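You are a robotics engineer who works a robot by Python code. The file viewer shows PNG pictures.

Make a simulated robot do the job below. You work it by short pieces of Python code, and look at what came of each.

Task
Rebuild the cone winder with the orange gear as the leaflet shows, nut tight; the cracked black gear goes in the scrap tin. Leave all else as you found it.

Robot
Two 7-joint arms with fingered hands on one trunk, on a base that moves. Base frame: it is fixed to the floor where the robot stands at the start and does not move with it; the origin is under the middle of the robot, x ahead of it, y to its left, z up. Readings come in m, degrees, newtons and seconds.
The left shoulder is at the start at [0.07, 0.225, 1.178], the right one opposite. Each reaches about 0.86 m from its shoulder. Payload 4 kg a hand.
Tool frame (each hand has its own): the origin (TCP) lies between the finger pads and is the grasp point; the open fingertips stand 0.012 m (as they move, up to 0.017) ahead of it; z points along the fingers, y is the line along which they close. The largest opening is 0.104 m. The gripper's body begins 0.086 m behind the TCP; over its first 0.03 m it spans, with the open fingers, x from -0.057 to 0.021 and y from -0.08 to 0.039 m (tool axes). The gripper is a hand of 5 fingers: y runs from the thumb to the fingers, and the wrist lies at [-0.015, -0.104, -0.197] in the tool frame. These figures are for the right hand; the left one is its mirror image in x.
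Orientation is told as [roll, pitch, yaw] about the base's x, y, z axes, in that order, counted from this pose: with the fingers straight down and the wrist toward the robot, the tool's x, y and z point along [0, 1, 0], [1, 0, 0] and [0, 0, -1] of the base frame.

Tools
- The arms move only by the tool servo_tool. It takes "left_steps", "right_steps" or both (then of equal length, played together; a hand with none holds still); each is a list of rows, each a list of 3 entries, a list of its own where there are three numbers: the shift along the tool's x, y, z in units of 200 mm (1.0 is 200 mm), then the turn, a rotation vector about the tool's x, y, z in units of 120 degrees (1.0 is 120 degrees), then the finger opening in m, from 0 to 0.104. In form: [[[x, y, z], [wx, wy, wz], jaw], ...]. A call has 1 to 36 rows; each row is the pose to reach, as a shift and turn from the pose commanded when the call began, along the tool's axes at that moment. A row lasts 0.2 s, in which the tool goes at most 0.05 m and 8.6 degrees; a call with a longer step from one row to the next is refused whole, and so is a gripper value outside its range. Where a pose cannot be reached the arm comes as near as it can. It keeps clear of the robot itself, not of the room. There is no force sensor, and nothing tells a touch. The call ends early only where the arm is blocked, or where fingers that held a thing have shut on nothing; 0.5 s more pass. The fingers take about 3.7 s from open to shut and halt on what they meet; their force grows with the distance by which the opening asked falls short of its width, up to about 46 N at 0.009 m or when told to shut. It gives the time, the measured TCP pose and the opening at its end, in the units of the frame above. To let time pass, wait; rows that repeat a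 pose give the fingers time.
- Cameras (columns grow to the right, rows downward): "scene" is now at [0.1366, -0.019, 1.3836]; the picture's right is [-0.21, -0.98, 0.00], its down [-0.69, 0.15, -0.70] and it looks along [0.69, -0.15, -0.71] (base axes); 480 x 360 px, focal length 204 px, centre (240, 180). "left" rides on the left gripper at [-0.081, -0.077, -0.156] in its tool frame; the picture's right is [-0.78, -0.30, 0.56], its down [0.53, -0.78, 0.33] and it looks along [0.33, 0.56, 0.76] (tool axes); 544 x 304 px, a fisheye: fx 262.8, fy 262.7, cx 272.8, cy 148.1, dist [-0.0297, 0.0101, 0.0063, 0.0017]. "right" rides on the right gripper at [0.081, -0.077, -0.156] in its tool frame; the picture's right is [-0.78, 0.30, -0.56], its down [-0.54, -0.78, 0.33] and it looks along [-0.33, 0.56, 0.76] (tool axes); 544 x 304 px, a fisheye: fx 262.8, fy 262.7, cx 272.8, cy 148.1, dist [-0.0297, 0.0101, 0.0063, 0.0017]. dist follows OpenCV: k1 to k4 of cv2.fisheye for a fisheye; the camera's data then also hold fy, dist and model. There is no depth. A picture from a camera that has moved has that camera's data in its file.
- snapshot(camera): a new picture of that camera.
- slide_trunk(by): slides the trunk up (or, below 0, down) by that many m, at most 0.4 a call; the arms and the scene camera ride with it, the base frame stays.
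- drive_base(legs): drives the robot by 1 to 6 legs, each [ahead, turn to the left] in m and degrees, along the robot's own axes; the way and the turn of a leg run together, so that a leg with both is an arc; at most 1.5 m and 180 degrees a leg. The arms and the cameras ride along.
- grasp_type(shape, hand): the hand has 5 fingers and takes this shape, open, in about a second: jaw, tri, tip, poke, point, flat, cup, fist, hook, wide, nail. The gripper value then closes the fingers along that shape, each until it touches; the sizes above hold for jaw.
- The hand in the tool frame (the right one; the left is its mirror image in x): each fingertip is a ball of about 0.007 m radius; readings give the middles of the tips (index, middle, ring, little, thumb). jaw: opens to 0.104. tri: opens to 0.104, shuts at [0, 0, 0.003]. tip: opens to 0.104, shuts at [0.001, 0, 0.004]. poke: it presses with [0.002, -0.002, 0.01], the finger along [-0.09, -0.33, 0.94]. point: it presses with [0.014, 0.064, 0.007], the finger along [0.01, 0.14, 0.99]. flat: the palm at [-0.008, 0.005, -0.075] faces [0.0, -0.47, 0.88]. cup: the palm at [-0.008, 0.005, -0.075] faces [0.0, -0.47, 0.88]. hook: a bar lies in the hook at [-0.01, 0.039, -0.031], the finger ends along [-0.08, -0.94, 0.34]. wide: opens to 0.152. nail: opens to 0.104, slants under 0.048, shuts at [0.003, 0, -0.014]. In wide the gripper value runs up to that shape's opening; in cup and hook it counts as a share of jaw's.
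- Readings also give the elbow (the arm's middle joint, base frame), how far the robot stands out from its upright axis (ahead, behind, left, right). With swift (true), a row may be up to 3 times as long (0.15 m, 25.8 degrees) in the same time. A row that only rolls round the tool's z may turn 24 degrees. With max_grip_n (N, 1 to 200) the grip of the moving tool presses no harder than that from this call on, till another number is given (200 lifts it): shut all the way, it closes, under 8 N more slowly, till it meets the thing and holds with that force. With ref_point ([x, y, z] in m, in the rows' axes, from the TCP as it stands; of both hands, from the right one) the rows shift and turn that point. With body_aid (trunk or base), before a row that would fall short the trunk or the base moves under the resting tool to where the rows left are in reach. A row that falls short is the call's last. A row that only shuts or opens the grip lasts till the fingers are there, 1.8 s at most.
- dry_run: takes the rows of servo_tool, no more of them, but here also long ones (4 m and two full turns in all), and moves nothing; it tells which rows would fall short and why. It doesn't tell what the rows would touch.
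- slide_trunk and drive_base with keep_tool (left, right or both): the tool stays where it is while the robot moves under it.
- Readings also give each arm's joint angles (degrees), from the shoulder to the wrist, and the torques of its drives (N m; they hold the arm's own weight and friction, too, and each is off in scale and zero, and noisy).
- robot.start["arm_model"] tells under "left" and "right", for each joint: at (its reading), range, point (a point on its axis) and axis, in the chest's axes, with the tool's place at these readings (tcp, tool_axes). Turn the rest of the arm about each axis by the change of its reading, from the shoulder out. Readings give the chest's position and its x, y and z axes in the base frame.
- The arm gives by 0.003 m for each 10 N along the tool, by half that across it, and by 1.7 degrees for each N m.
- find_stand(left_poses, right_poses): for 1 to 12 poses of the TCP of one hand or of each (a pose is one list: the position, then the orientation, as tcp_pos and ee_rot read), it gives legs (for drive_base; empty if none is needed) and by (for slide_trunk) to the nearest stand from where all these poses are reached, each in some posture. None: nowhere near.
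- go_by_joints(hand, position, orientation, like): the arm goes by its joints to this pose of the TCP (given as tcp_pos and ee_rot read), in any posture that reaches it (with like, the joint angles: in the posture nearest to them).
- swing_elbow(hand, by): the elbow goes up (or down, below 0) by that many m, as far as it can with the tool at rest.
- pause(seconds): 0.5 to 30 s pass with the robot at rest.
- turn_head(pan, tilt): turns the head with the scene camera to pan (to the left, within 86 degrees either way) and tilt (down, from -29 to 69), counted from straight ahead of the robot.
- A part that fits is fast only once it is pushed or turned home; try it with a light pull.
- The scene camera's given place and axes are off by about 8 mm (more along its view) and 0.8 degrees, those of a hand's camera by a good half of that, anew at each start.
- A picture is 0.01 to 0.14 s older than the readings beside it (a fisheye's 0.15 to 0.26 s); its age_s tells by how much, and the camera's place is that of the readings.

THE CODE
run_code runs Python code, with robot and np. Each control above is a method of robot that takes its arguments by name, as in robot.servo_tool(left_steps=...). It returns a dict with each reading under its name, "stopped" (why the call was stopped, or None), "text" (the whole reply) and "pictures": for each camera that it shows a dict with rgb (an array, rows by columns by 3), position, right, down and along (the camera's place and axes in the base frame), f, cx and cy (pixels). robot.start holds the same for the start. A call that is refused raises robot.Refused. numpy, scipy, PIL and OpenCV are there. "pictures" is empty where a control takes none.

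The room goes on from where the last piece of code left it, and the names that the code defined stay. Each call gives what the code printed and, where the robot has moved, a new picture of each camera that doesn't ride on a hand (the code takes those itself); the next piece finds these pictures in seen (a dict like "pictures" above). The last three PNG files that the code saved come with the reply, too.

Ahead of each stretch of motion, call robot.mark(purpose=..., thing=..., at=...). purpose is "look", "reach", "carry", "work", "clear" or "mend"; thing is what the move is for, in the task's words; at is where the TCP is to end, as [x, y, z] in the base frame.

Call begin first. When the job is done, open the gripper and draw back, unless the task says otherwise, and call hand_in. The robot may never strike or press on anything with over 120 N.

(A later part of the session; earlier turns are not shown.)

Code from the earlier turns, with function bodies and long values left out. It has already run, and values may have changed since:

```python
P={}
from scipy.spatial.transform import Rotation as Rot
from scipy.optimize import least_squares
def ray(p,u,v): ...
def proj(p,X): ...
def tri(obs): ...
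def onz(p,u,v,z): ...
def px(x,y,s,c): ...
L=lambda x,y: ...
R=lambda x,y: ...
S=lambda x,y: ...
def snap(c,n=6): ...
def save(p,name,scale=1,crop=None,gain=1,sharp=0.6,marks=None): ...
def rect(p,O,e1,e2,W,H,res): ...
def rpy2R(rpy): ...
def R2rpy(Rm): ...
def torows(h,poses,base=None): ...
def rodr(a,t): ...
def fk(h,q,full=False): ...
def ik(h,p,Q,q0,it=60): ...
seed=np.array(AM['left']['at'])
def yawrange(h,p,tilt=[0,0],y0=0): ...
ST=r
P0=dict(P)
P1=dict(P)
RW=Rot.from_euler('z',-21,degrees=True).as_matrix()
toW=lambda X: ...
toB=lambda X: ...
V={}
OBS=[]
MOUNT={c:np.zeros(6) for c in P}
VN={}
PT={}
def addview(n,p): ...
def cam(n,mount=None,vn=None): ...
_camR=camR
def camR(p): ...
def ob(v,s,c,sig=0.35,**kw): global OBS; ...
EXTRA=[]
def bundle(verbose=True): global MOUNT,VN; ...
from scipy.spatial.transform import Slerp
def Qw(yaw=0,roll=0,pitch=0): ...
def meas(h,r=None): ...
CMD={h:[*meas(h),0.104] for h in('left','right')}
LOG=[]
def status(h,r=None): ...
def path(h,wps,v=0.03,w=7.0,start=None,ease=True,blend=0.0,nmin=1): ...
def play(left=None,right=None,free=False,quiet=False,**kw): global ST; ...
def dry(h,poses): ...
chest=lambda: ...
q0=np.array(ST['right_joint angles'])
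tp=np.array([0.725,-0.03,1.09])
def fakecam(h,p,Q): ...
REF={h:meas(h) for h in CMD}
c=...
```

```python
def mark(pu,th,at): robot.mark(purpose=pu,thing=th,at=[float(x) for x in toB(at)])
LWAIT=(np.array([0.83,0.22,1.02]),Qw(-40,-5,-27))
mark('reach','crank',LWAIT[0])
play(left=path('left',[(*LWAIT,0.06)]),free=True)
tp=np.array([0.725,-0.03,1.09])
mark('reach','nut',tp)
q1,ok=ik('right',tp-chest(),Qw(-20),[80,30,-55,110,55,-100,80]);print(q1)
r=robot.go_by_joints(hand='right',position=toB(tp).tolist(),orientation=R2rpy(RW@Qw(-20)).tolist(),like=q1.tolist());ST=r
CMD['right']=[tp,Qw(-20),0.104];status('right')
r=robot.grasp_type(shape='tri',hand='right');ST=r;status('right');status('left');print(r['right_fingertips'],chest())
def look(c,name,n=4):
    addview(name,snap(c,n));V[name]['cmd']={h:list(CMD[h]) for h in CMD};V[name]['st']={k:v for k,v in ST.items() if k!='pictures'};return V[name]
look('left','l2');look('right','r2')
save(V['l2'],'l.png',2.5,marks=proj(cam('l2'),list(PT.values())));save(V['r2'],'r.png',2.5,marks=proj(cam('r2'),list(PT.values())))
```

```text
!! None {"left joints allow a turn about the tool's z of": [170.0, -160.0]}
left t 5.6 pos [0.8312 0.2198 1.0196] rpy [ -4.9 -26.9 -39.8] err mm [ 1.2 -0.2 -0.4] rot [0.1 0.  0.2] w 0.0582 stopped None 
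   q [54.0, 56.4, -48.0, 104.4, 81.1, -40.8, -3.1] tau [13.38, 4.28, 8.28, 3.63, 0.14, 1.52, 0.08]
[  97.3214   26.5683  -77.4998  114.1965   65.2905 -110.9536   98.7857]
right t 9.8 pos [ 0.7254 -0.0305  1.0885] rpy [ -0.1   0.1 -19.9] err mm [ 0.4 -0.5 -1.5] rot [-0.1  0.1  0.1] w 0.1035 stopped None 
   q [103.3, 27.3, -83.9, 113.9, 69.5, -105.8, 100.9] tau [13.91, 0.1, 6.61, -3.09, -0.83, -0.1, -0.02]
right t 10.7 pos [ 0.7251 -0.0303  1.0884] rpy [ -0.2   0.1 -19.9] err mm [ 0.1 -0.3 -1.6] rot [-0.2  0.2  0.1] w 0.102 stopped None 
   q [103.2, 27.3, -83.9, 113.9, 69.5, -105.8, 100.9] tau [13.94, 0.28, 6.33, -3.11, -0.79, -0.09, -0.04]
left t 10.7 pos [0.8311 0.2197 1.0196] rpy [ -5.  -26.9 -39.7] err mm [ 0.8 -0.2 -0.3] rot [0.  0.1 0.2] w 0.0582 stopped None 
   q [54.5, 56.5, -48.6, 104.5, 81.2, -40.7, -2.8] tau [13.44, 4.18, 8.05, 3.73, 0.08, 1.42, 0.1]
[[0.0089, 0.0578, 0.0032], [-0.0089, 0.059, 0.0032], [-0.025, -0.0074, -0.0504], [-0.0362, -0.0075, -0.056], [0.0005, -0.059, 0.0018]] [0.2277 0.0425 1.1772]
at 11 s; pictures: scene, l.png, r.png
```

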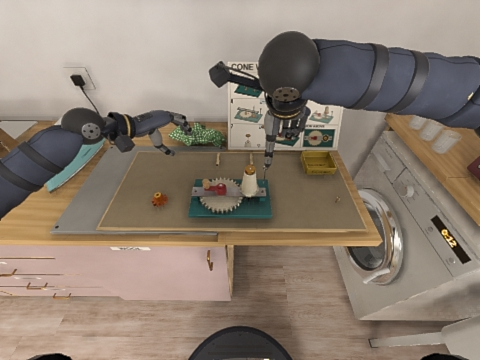

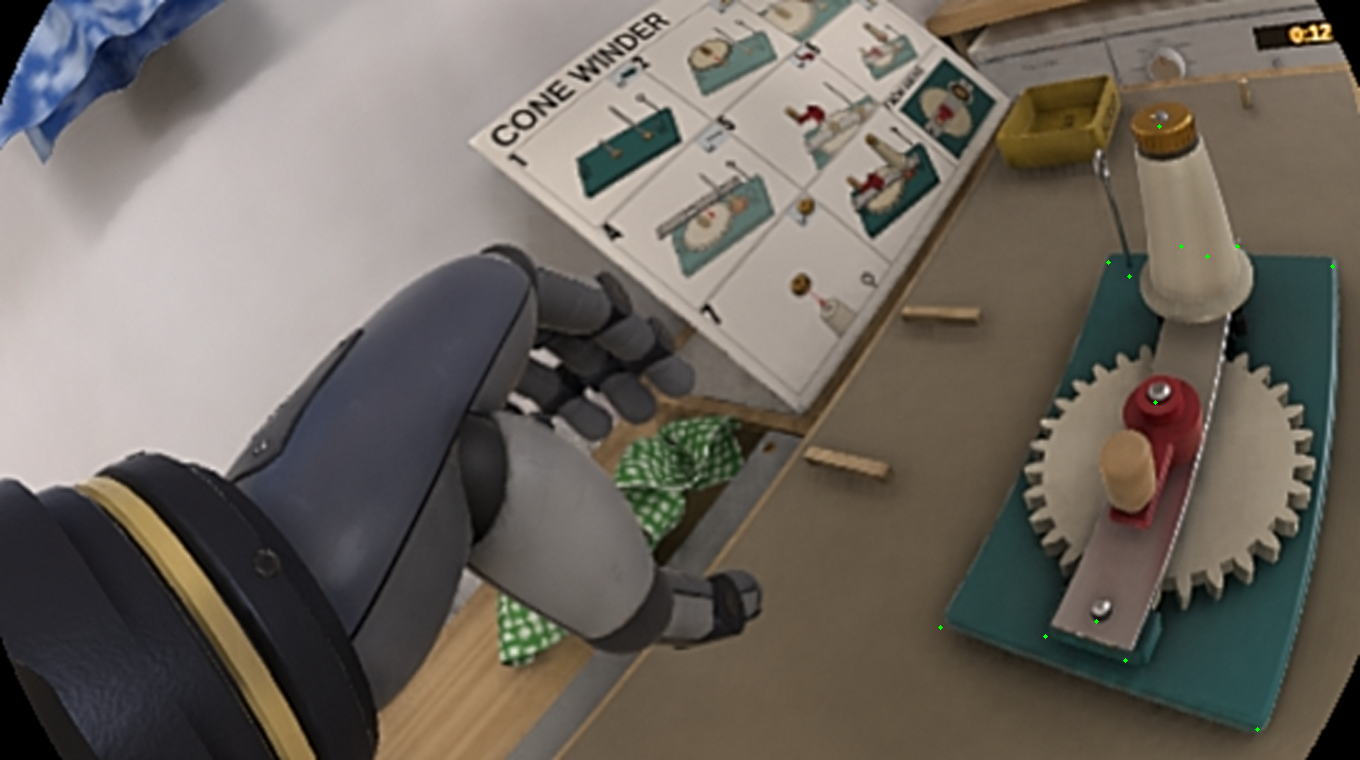

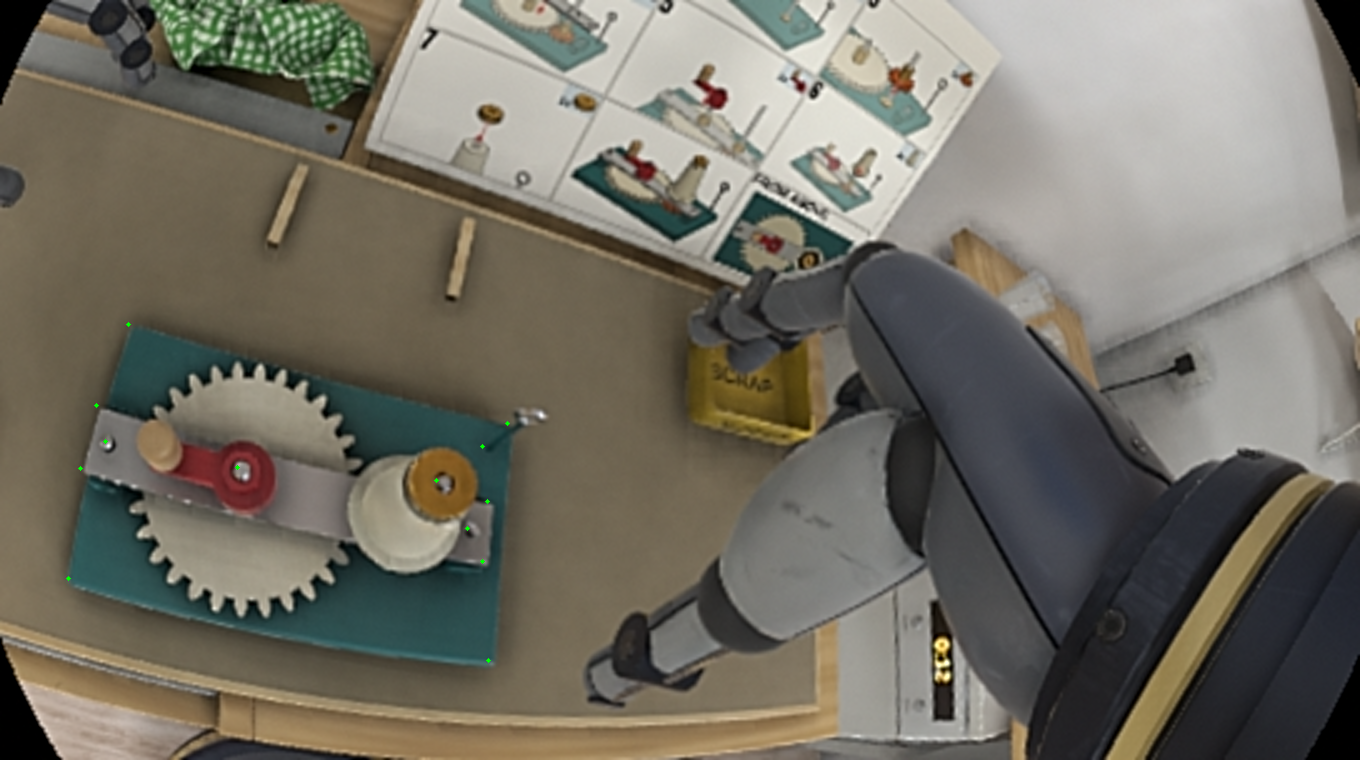

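```python
save(V['l2'],'l.png',8,(350,20,544,170),1.4);save(V['l2'],'s.png',7,(314,150,544,304),1.4);save(V['r2'],'r.png',7,(20,110,230,275),1.2)
```

```text
at 11 s; pictures: l.png, s.png, r.png
```

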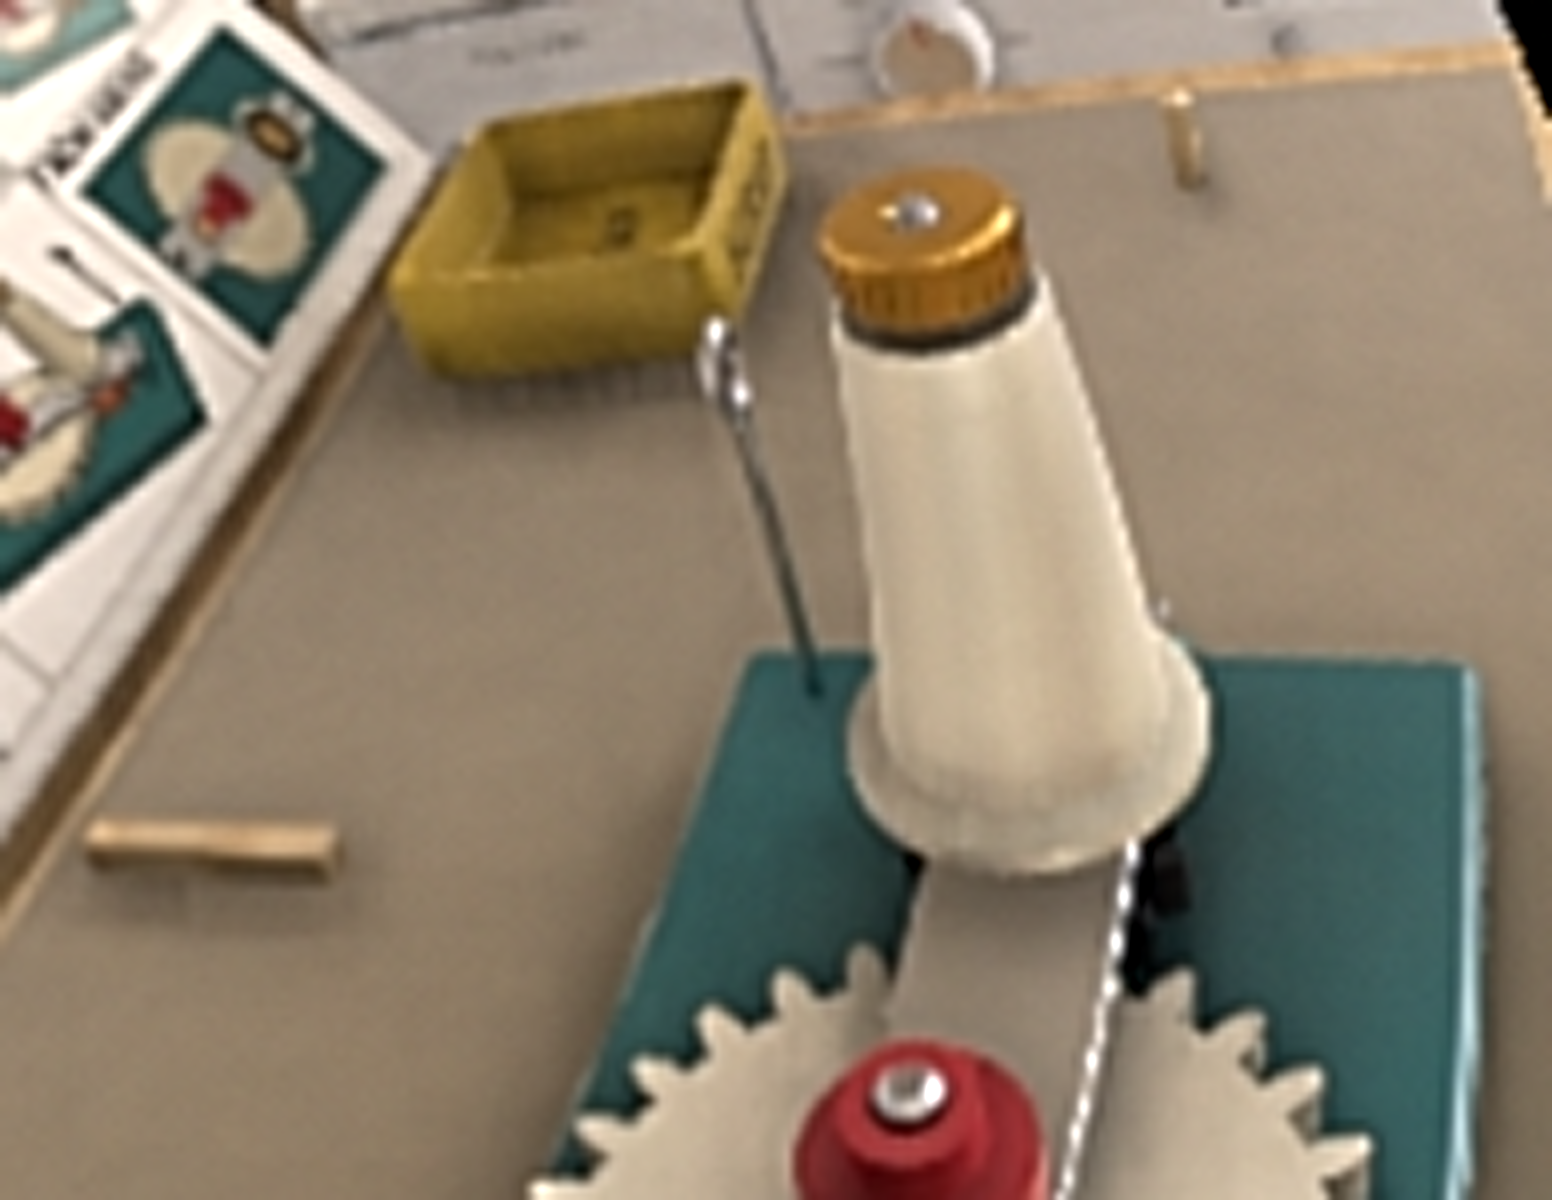

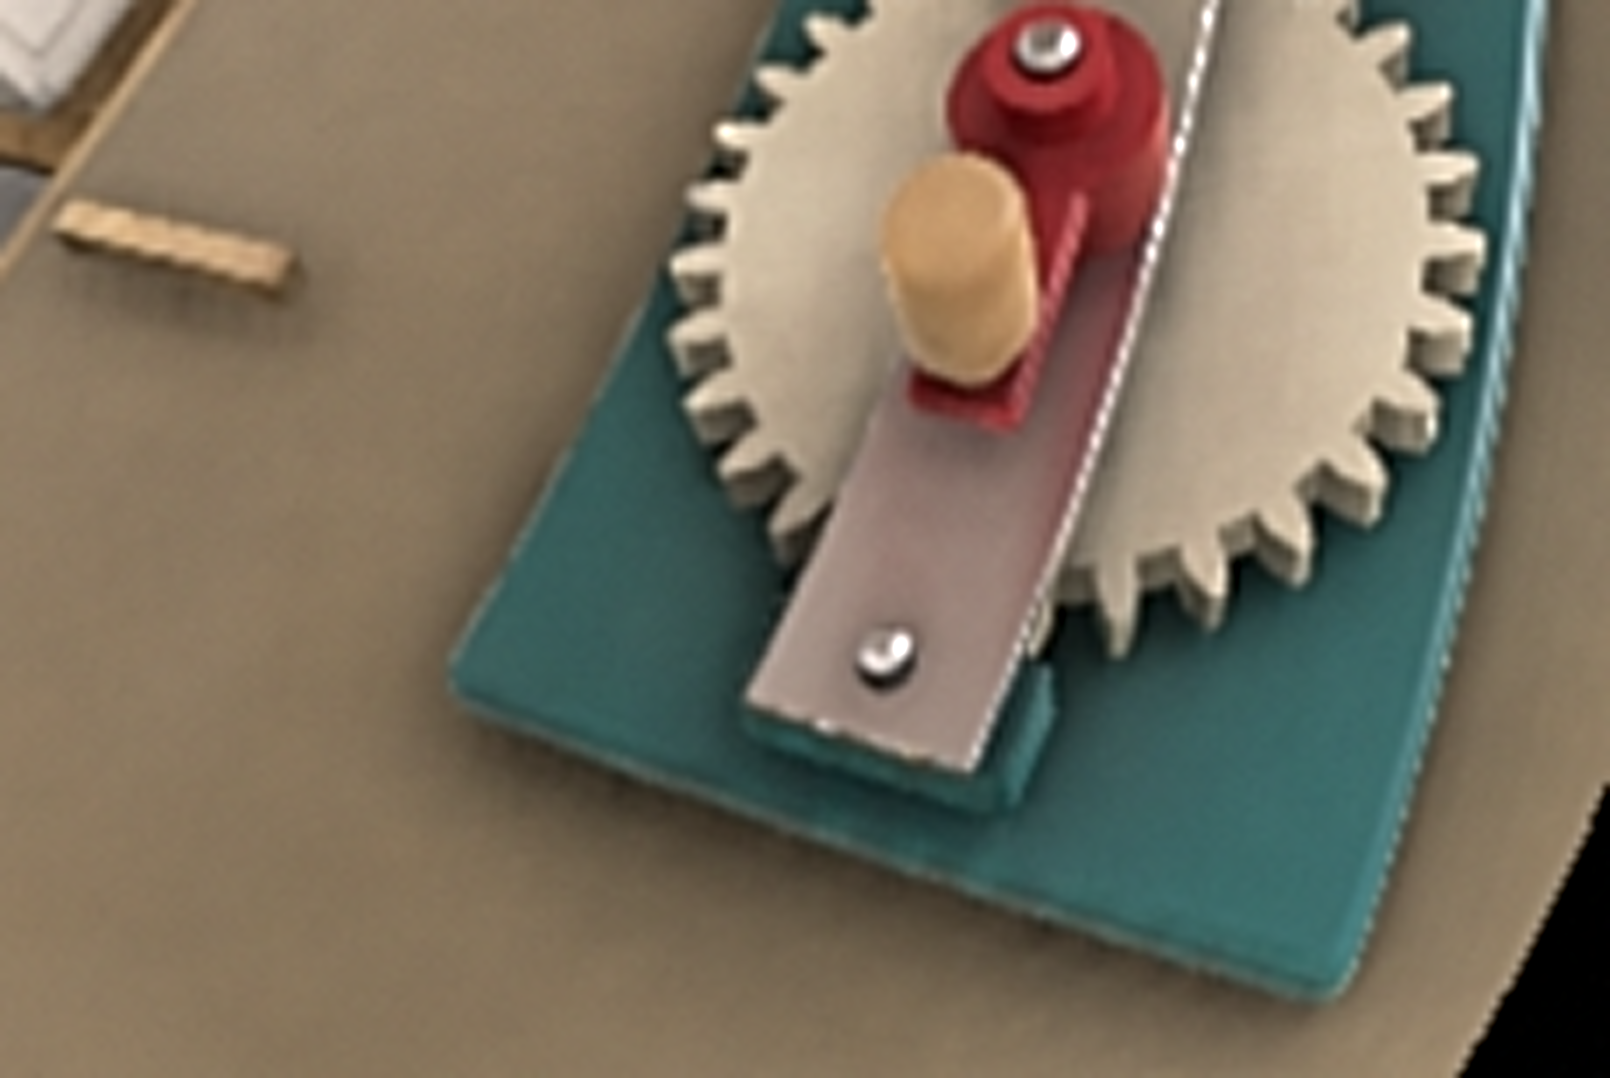

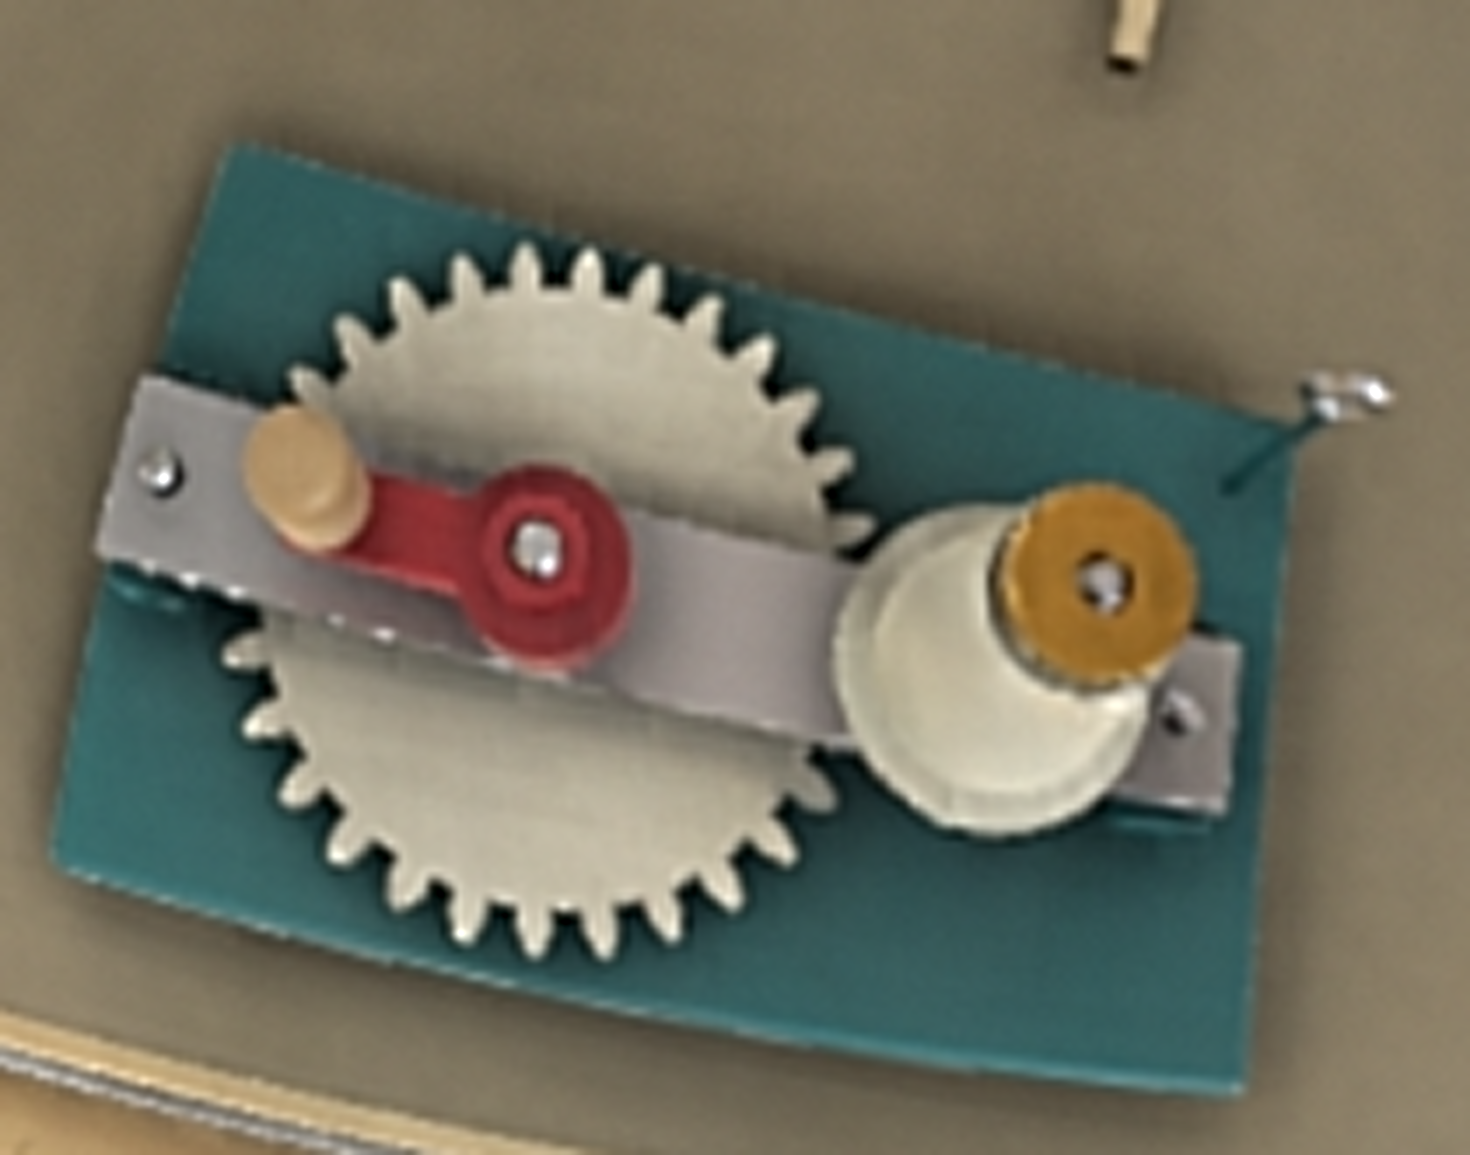

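```python
ob('l2',8,(350,20),nut=(920,218),bFR=(1474,660),bBR=(750,653),eyeb=(817,692),ax=(909,1092),peg=(1181,96),pegb=(1191,182),s2n=(335,838),s2f=(88,832))
ob('l2',7,(314,150),bFL=(1340,990),bBL=(446,672),pFL=(973,768),pBL=(745,695),hL=(886,657),s1n=(289,265),s1f=(60,213),knob=(955,221))
ob('r2',7,(20,110),ax=(536,548),nut=(1106,581),bFL=(50,866),bFR=(1248,1094),bBL=(231,141),bBR=(1297,424),pFL=(95,553),pBL=(145,373),pFR=(1227,812),pBR=(1243,644),hL=(161,473),hR=(1178,714),eyeb=(1228,489),knob=(297,459),s2n=(1127,56))
ob('l1',7,(310,140),knob=(366,905),s1n=(250,247),s1f=(138,33))
ob('r1',9,(0,0),s2n=(1070,155),s2f=(1276,5))
ob('r2',2.5,(0,0),0.6,s1n=(272,242),s1f=(302,166),s2f=(468,219))
ob('r1',2.5,(0,0),0.6,peg=(497,453),pegb=(485,461))
ob('s1',5,(100,70),0.7,peg=(1194,640),pegb=(1183,660))
OBS=[(v,k,u,0.6 if k[0]=='b' else s) for v,k,u,s in OBS]
bundle()
def circ(c,r,n=24,Q=np.eye(3),ph=0):
    a=np.linspace(0,2*np.pi,n,endpoint=False)+np.radians(ph);return np.array(c)+r*(np.cos(a)[:,None]*Q[:,0]+np.sin(a)[:,None]*Q[:,1])
def axisfit(v,s,c,xy,ax):
    """ray's closest approach to a vertical axis: signed radius and height"""
    o,d=ray(cam(v),*px(*xy,s,c));t=((ax[:2]-o[:2])@d[:2])/(d[:2]@d[:2]);X=o+t*d
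    return round(float(np.cross(np.r_[d[:2],0]/np.linalg.norm(d[:2]),np.r_[X[:2]-ax[:2],0])[2]),4),round(float(X[2]),4)
def front(v,s,c,xy,ax,r):
    o,d=ray(cam(v),*px(*xy,s,c));a=d[:2]@d[:2];b=(o[:2]-ax[:2])@d[:2];cc=((o[:2]-ax[:2])**2).sum()-r*r
    return round(float((o+d*(-b-np.sqrt(b*b-a*cc))/a)[2]),4)
for n,xy in dict(nutL=(820,245),nutR=(1022,205),coneTL=(833,320),coneTR=(1045,272),coneBL=(882,720),coneBR=(1162,680),flL=(847,745),flR=(1212,712)).items(): print(n,axisfit('l2',8,(350,20),xy,PT['nut']))
print('nut top/bottom',front('l2',8,(350,20),(930,268),PT['nut'],.014),front('l2',8,(350,20),(938,330),PT['nut'],.014),'dark',front('l2',8,(350,20),(942,351),PT['nut'],.0145),'flange',front('l2',8,(350,20),(1040,875),PT['nut'],.031))
for n,xy in dict(L=(947,105),R=(1168,100),l=(985,55),r=(1110,55)).items(): print(n,axisfit('l2',7,(314,150),xy,PT['ax']))
```

```text
scene [-0.0019  0.0022 -0.0039 -0.0017 -0.001  -0.0032] +- [0.003  0.0033 0.0027 0.0051 0.0045 0.0031]
left [ 0.001   0.0026 -0.0057  0.0007  0.0006  0.0003] +- [0.002  0.0012 0.0014 0.0025 0.0021 0.0018]
right [-0.0015  0.005  -0.0018  0.0098  0.0087  0.0027] +- [0.0014 0.0015 0.002  0.0025 0.0032 0.0022]
ax [0.7324 0.1021 0.9443] +- [0.0009 0.0012 0.0019] {}
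bBL [0.8013 0.1904 0.8945] +- [0.0012 0.0013 0.0019] {}
bBR [ 0.8009 -0.0419  0.8945] +- [0.001  0.0012 0.0019] {}
bFL [0.6638 0.1912 0.8945] +- [0.0011 0.0014 0.0019] {'l0': [-1.0, 1.3], 'r0': [-0.2, -1.3], 's0': [-0.6, 0.6], 'l2': [0.3, -1.6], 'r2': [0.0, -0.6]}
bFR [ 0.6632 -0.0418  0.8945] +- [0.0009 0.0011 0.0019] {'r2': [-0.3, -0.7]}
eyeb [ 0.7834 -0.0277  0.8968] +- [0.0009 0.0011 0.002 ] {}
hL [0.7328 0.1769 0.9171] +- [0.001  0.0012 0.0019] {}
hR [ 0.7319 -0.0178  0.9168] +- [0.0009 0.0011 0.0019] {'r2': [0.7, 0.3]}
knob [0.7324 0.1424 0.9597] +- [0.001  0.0012 0.0019] {}
nut [0.7321 0.0208 1.0096] +- [0.0008 0.0011 0.0019] {}
og [0.7245 0.2881 0.9085] +- [0.0043 0.0023 0.0057] {}
pBL [0.7487 0.1865 0.9158] +- [0.001  0.0013 0.0019] {}
pBR [ 0.7478 -0.0281  0.9159] +- [0.0009 0.0011 0.0019] {}
pFL [0.7166 0.1867 0.9159] +- [0.001  0.0013 0.0019] {}
pFR [ 0.7156 -0.0281  0.9158] +- [0.0008 0.0011 0.0019] {}
peg [ 0.7194 -0.2427  0.9036] +- [0.001  0.0014 0.0022] {}
pegb [ 0.7213 -0.2432  0.881 ] +- [0.001  0.0014 0.0023] {}
s1f [0.9374 0.1264 0.8891] +- [0.0014 0.0013 0.0022] {}
s1n [0.8762 0.1261 0.8896] +- [0.0012 0.0013 0.0021] {}
s2f [0.9369 0.0064 0.8895] +- [0.0013 0.0013 0.0021] {'r2': [0.7, -0.4]}
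s2n [0.8768 0.0062 0.8891] +- [0.0011 0.0012 0.0021] {}
rms 0.6698655873966987
nutL (0.0137, 1.0091)
nutR (-0.0138, 1.0086)
coneTL (0.0149, 0.9988)
coneTR (-0.0147, 0.9993)
coneBL (0.0222, 0.9367)
coneBR (-0.0213, 0.9362)
flL (0.0283, 0.9343)
flR (-0.0284, 0.9306)
nut top/bottom 1.0097 1.0015 dark 0.9989 flange 0.9306
L (0.0155, 0.9381)
R (-0.0163, 0.9313)
l (0.0089, 0.9453)
r (-0.0085, 0.9408)
at 11 s; pictures: none, as the robot has not moved
```

```python
SP=PT['nut'].copy()
def at(xy,z): return np.array([xy[0],xy[1],z])
mark('reach','nut',at(SP,1.013))
play(right=path('right',[(at(SP,1.06)+[0,-.005,0],Qw(-50),0.06),(at(SP,1.034),Qw(-60),0.044)],blend=1.5),free=True)
print(ST['right_fingertips'])
dry('right',[(at(SP,1.013),Qw(a),.03) for a in range(-60,151,10)])
look('left','l3');look('right','r3')
def tipsW(h,r=None):
    r=r or ST;p,Q=meas(h,r);return p+np.array(r[h+'_fingertips'])@Q.T
save(V['l3'],'l.png',8,(390,0,544,110),1.4,marks=proj(cam('l3'),tipsW('right')));save(V['r3'],'r.png',4,(0,50,360,304),1.2,marks=proj(cam('r3'),list(PT.values())+list(tipsW('right'))))
```

```text
!! None {"right joints allow a turn about the tool's z of": [70.0, -290.0]}
right t 13.2 pos [0.7329 0.0214 1.0335] rpy [ -0.1   0.  -59.8] err mm [ 0.8  0.6 -0.5] rot [-0.1  0.1  0.2] w 0.0621 stopped None 
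   q [112.5, 5.2, -106.2, 93.2, 89.7, -105.3, 141.5] tau [15.18, 1.76, 6.01, -3.85, -0.56, -0.45, 0.0]
[[0.0073, 0.0561, 0.004], [-0.0086, 0.0288, 0.0038], [-0.0253, -0.0064, -0.0556], [-0.0357, -0.008, -0.0621], [-0.0002, -0.0309, 0.0031]]
right hand would fall short: row 20, 21, 22 (row 20: joint 3, 7 at its end (1 is at the shoulder); short by 0.002 m and 100.0 degrees; another posture of the arm reaches the last pose; with body_aid the robot looks for a place from which the rows are in reach)
at 14 s; pictures: scene, l.png, r.png
```

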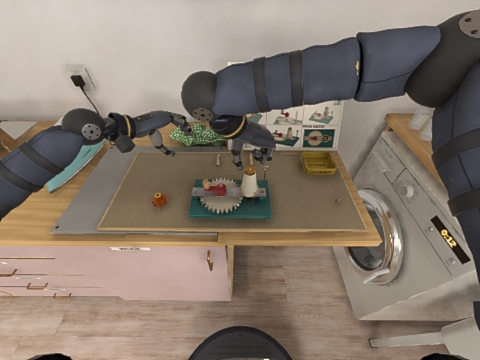

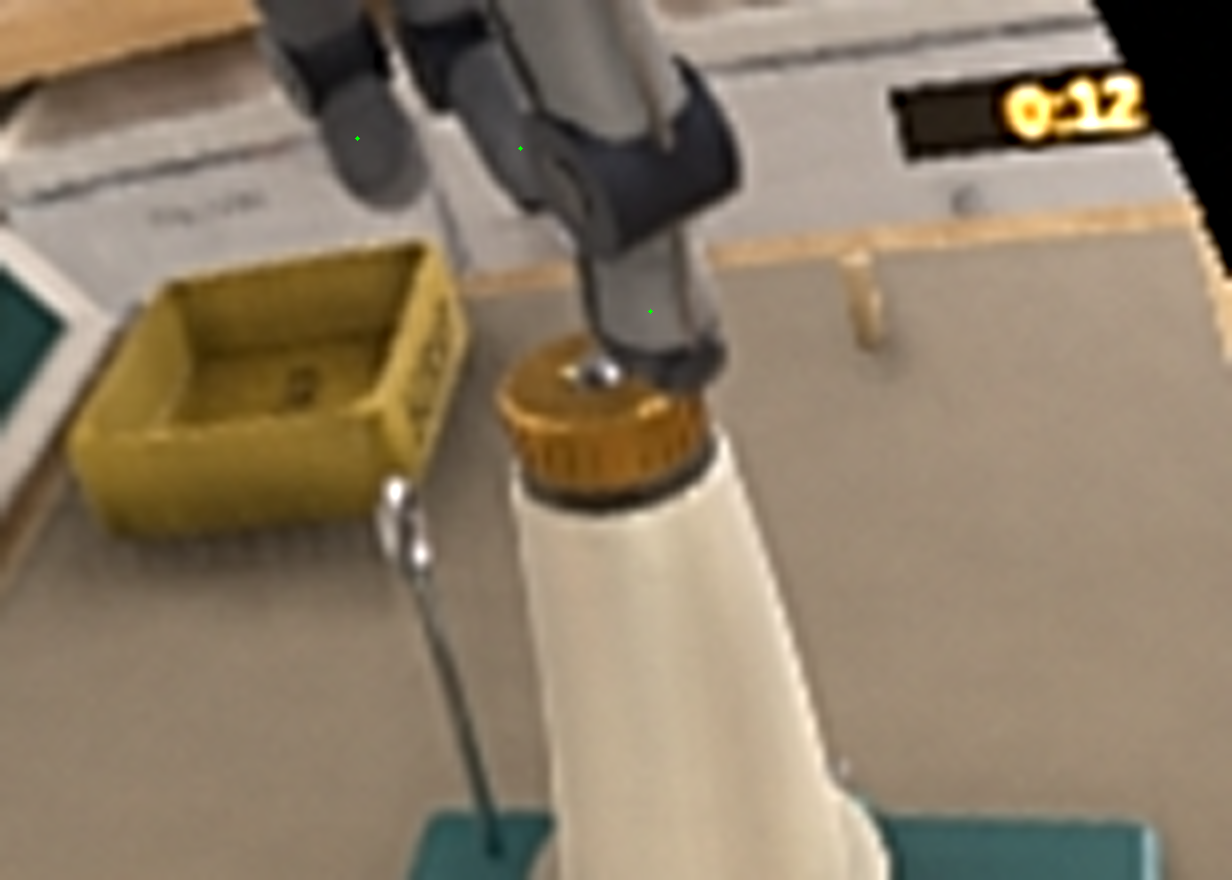

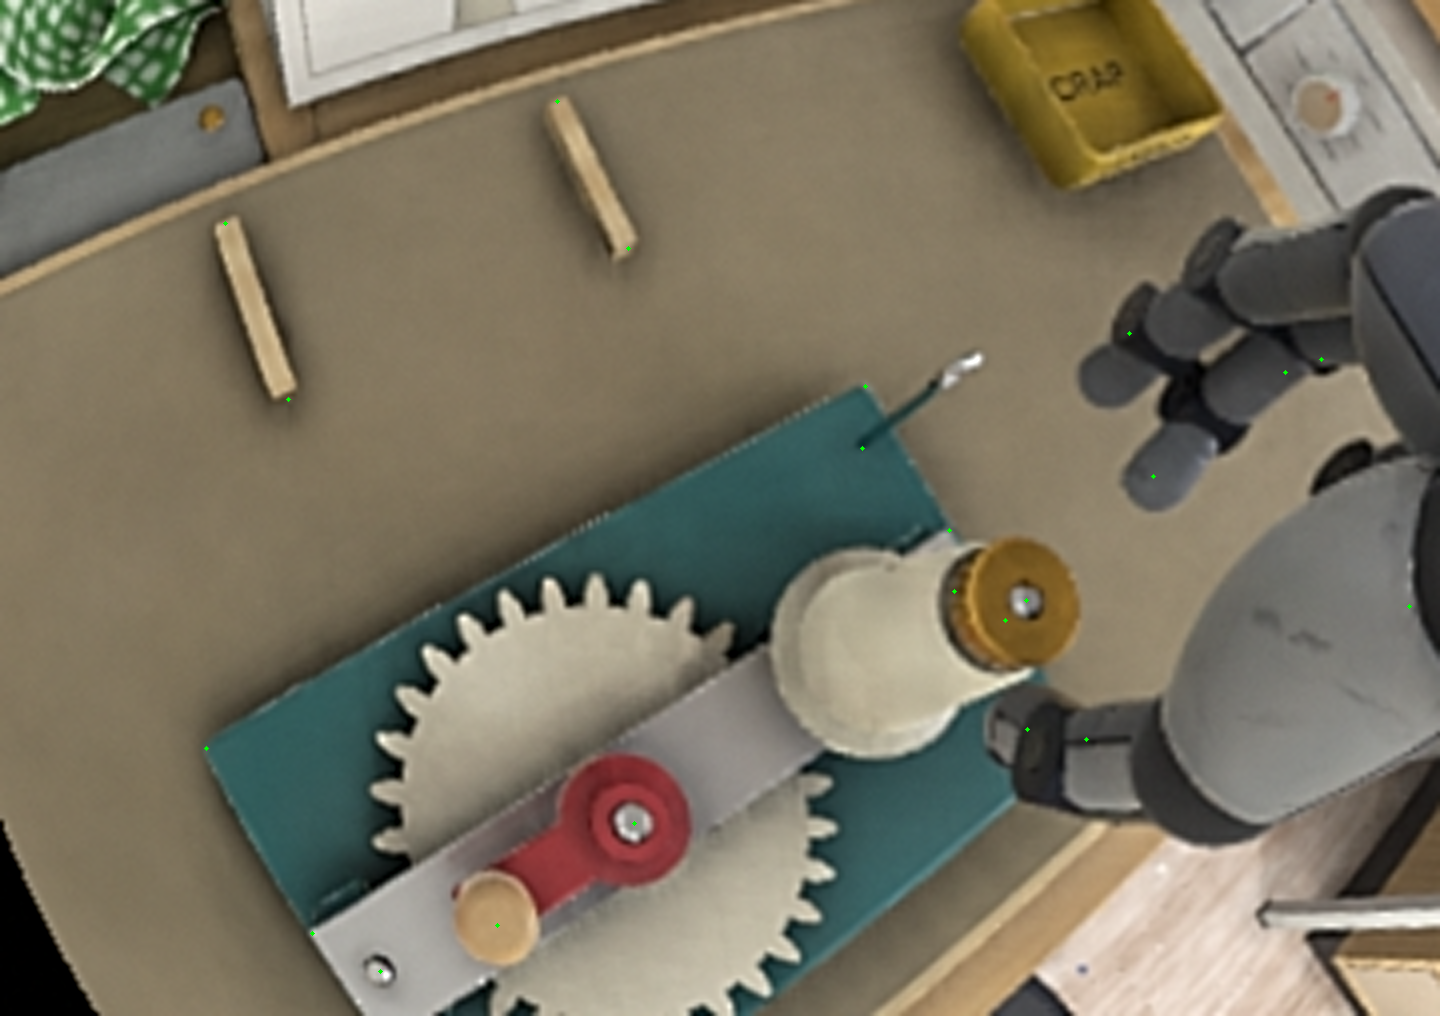

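```python
ST=robot.pause(seconds=0.5);status('right');print(ST['right_fingertips'])
look('right','r3b',2)
save(V['r3b'],'r.png',8,(220,80,400,270),1.3,marks=proj(cam('r3b'),list(tipsW('right'))))
save(V['r3'],'l.png',6,(40,130,290,304),1.2)
```

```text
right t 14.4 pos [0.7329 0.0215 1.0337] rpy [ -0.1   0.  -59.7] err mm [ 0.6  0.5 -0.2] rot [-0.   0.1  0.2] w 0.0431 stopped None 
   q [112.5, 5.3, -106.2, 93.2, 89.6, -105.2, 141.4] tau [15.23, 1.67, 5.98, -3.94, -0.49, -0.52, 0.05]
[[0.009, 0.0311, 0.0041], [-0.0088, 0.0279, 0.0033], [-0.0252, -0.0073, -0.0553], [-0.0357, -0.008, -0.0621], [0.0008, -0.0268, 0.0029]]
at 14 s; pictures: scene, r.png, l.png
```

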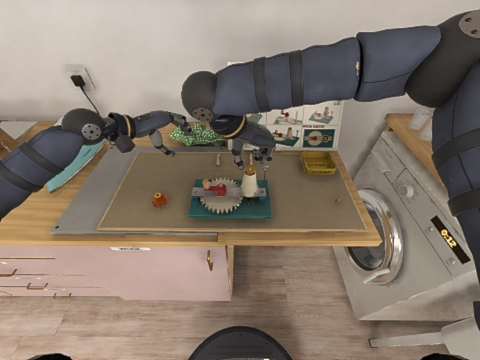

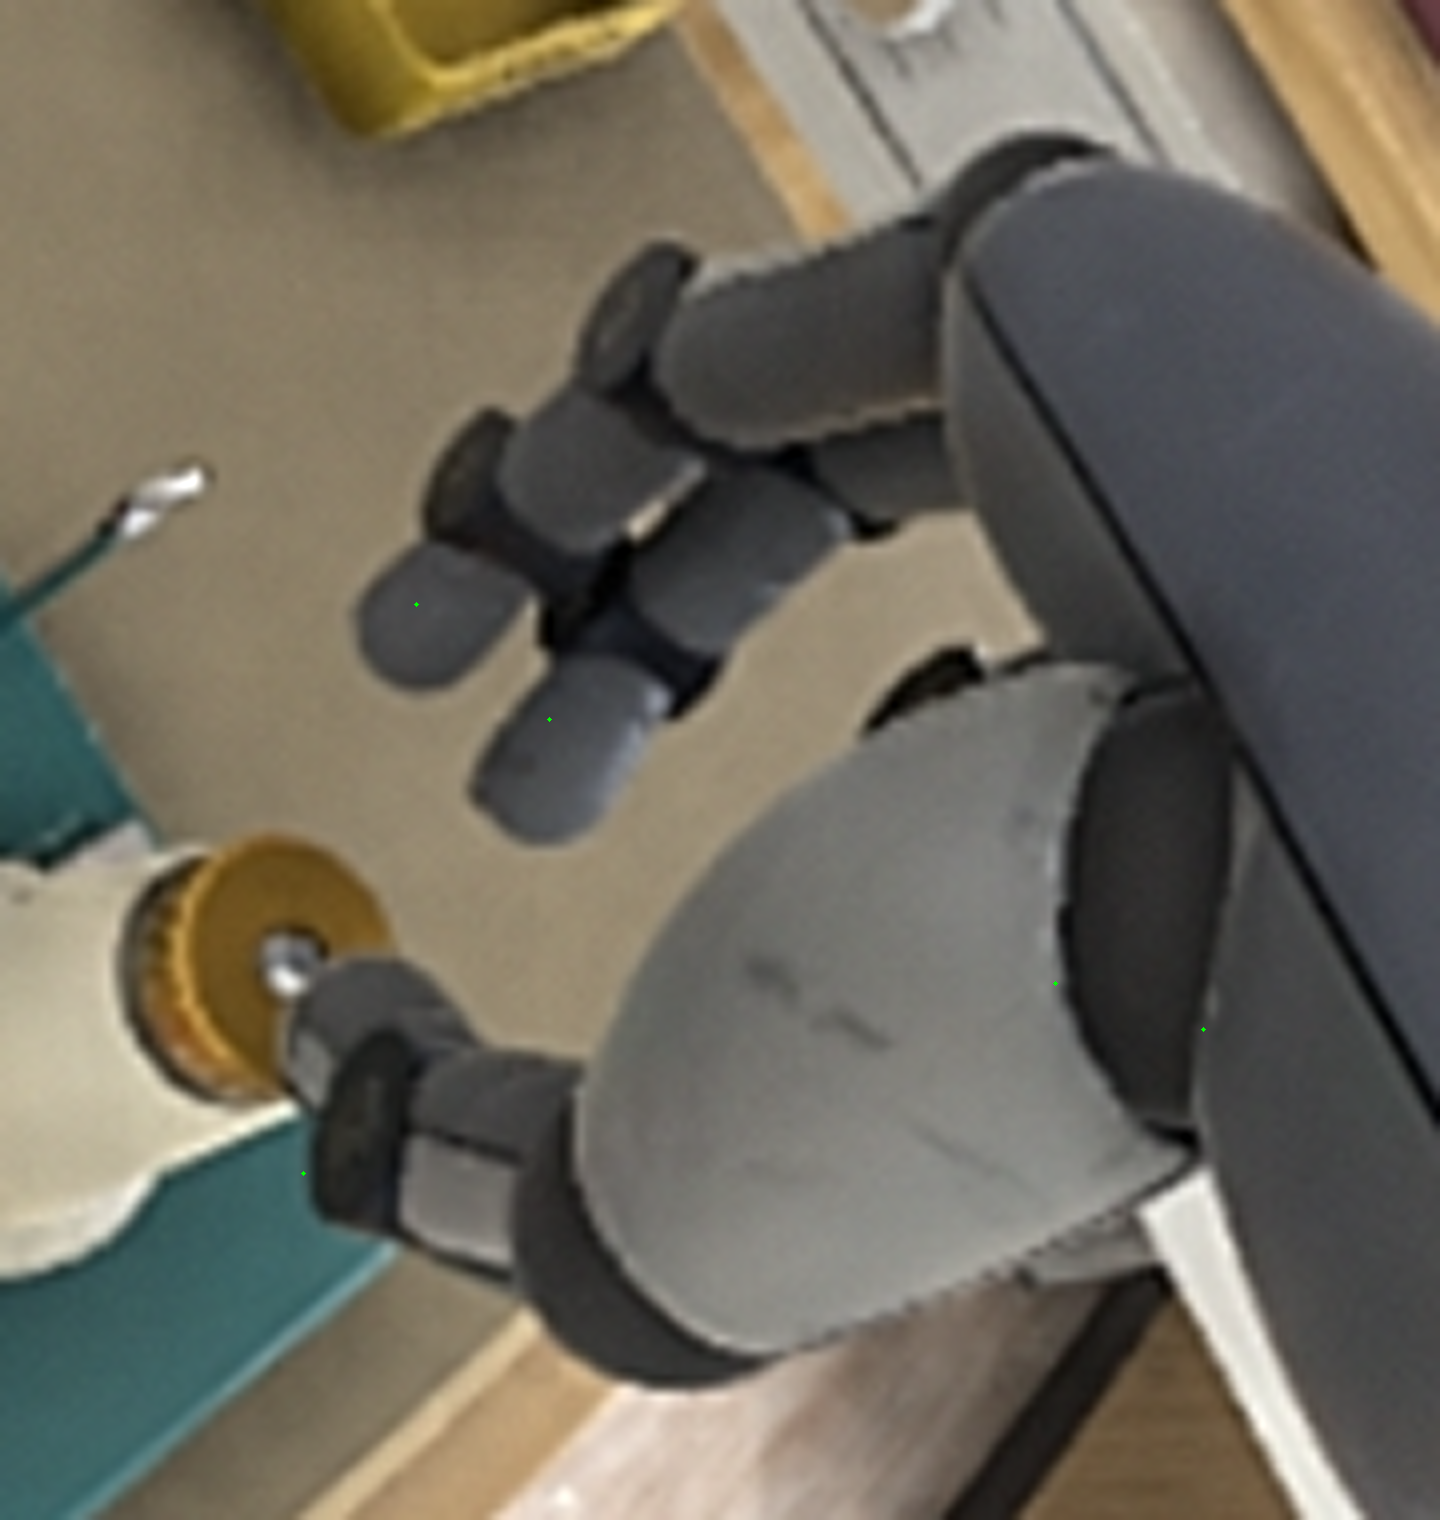

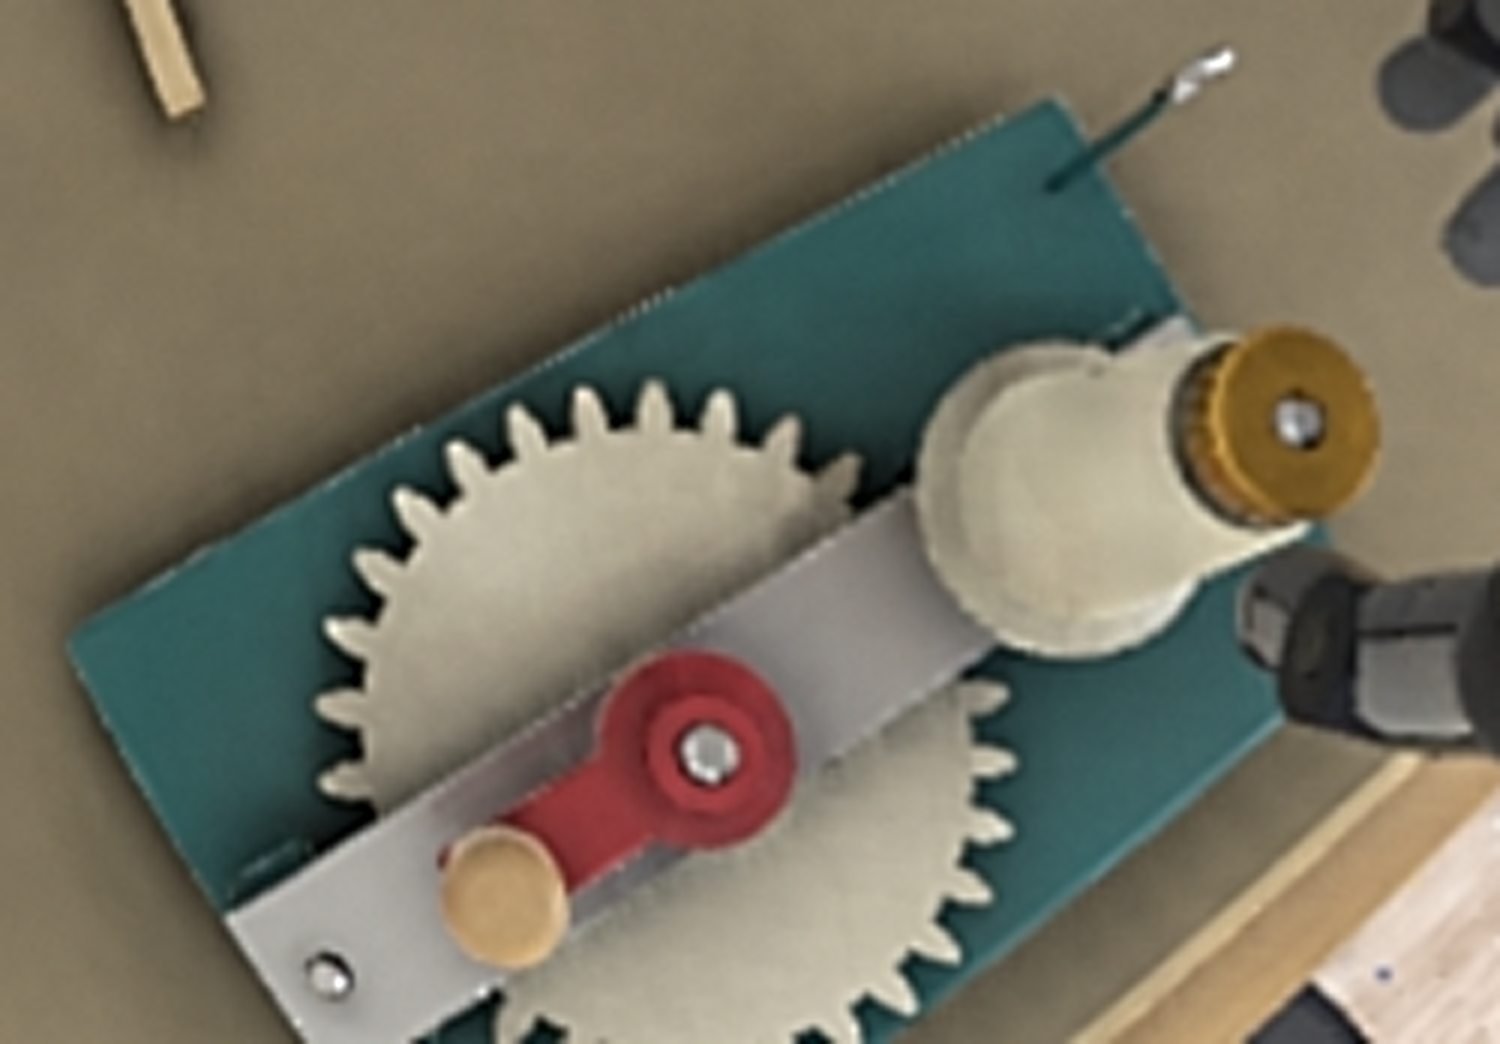

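```python
look('right','r3b',2);look('left','l3b',2)
save(V['r3b'],'r.png',6,(220,80,400,270),1.3,marks=proj(cam('r3b'),list(tipsW('right'))))
save(V['l3b'],'l.png',8,(390,0,544,110),1.4,marks=proj(cam('l3b'),tipsW('right')))
ob('r3',6,(40,130),ax=(710,753),nut=(1301,420),bBL=(66,641),bBR=(1058,94),pBL=(222,913),pBR=(1185,314),hL=(330,975),eyeb=(1051,187),knob=(505,907),s1n=(188,110))
ob('r3',4,(0,50),0.5,s1f=(227,219),s2n=(625,248),s2f=(557,100))
bundle()
```

```text
scene [-0.0018  0.0023 -0.0035 -0.0017 -0.0008 -0.003 ] +- [0.0029 0.0032 0.0026 0.005  0.0045 0.0031]
left [ 0.0012  0.0026 -0.0056  0.0014  0.0006  0.0008] +- [0.0016 0.0011 0.0013 0.0024 0.0021 0.0018]
right [-0.0017  0.0052 -0.0013  0.0098  0.0094  0.0026] +- [0.0011 0.0011 0.0017 0.0021 0.0025 0.002 ]
ax [0.7326 0.102  0.944 ] +- [0.0007 0.0008 0.0017] {}
bBL [0.8014 0.1903 0.8943] +- [0.0009 0.001  0.0017] {'l2': [0.2, 0.6]}
bBR [ 0.8012 -0.0424  0.8942] +- [0.0007 0.0008 0.0017] {}
bFL [0.664  0.191  0.8942] +- [0.001  0.0011 0.0017] {'l0': [-0.9, 1.3], 'r0': [-0.2, -1.4], 's0': [-0.6, 0.6], 'l2': [0.3, -1.7], 'r2': [-0.0, -0.6]}
bFR [ 0.6633 -0.042   0.8942] +- [0.0007 0.0008 0.0017] {'r2': [-0.2, -0.7]}
eyeb [ 0.7838 -0.028   0.8964] +- [0.0007 0.0008 0.0018] {}
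hL [0.733  0.1766 0.9167] +- [0.0009 0.0009 0.0017] {}
hR [ 0.732  -0.018   0.9164] +- [0.0007 0.0007 0.0017] {'r2': [0.7, 0.4]}
knob [0.7324 0.1422 0.9596] +- [0.0008 0.0009 0.0017] {}
nut [0.7321 0.0207 1.0094] +- [0.0006 0.0007 0.0017] {}
og [0.725 0.288 0.908] +- [0.0043 0.0021 0.0057] {}
pBL [0.7493 0.1864 0.9154] +- [0.0009 0.0009 0.0017] {}
pBR [ 0.7479 -0.0284  0.9156] +- [0.0006 0.0007 0.0017] {}
pFL [0.7168 0.1865 0.9155] +- [0.0009 0.0009 0.0016] {}
pFR [ 0.7158 -0.0283  0.9154] +- [0.0007 0.0007 0.0017] {}
peg [ 0.7195 -0.2428  0.9034] +- [0.0009 0.0011 0.002 ] {}
pegb [ 0.7214 -0.2434  0.8807] +- [0.0009 0.0011 0.002 ] {}
s1f [0.9379 0.1259 0.8887] +- [0.0012 0.001  0.002 ] {}
s1n [0.8771 0.1259 0.889 ] +- [0.001  0.0009 0.0019] {}
s2f [0.9369 0.0061 0.8894] +- [0.001  0.0009 0.0019] {'r2': [0.6, -0.3]}
s2n [0.877  0.0062 0.8886] +- [0.0009 0.0008 0.0019] {}
rms 0.6915602757866918
at 14 s; pictures: r.png, l.png
```

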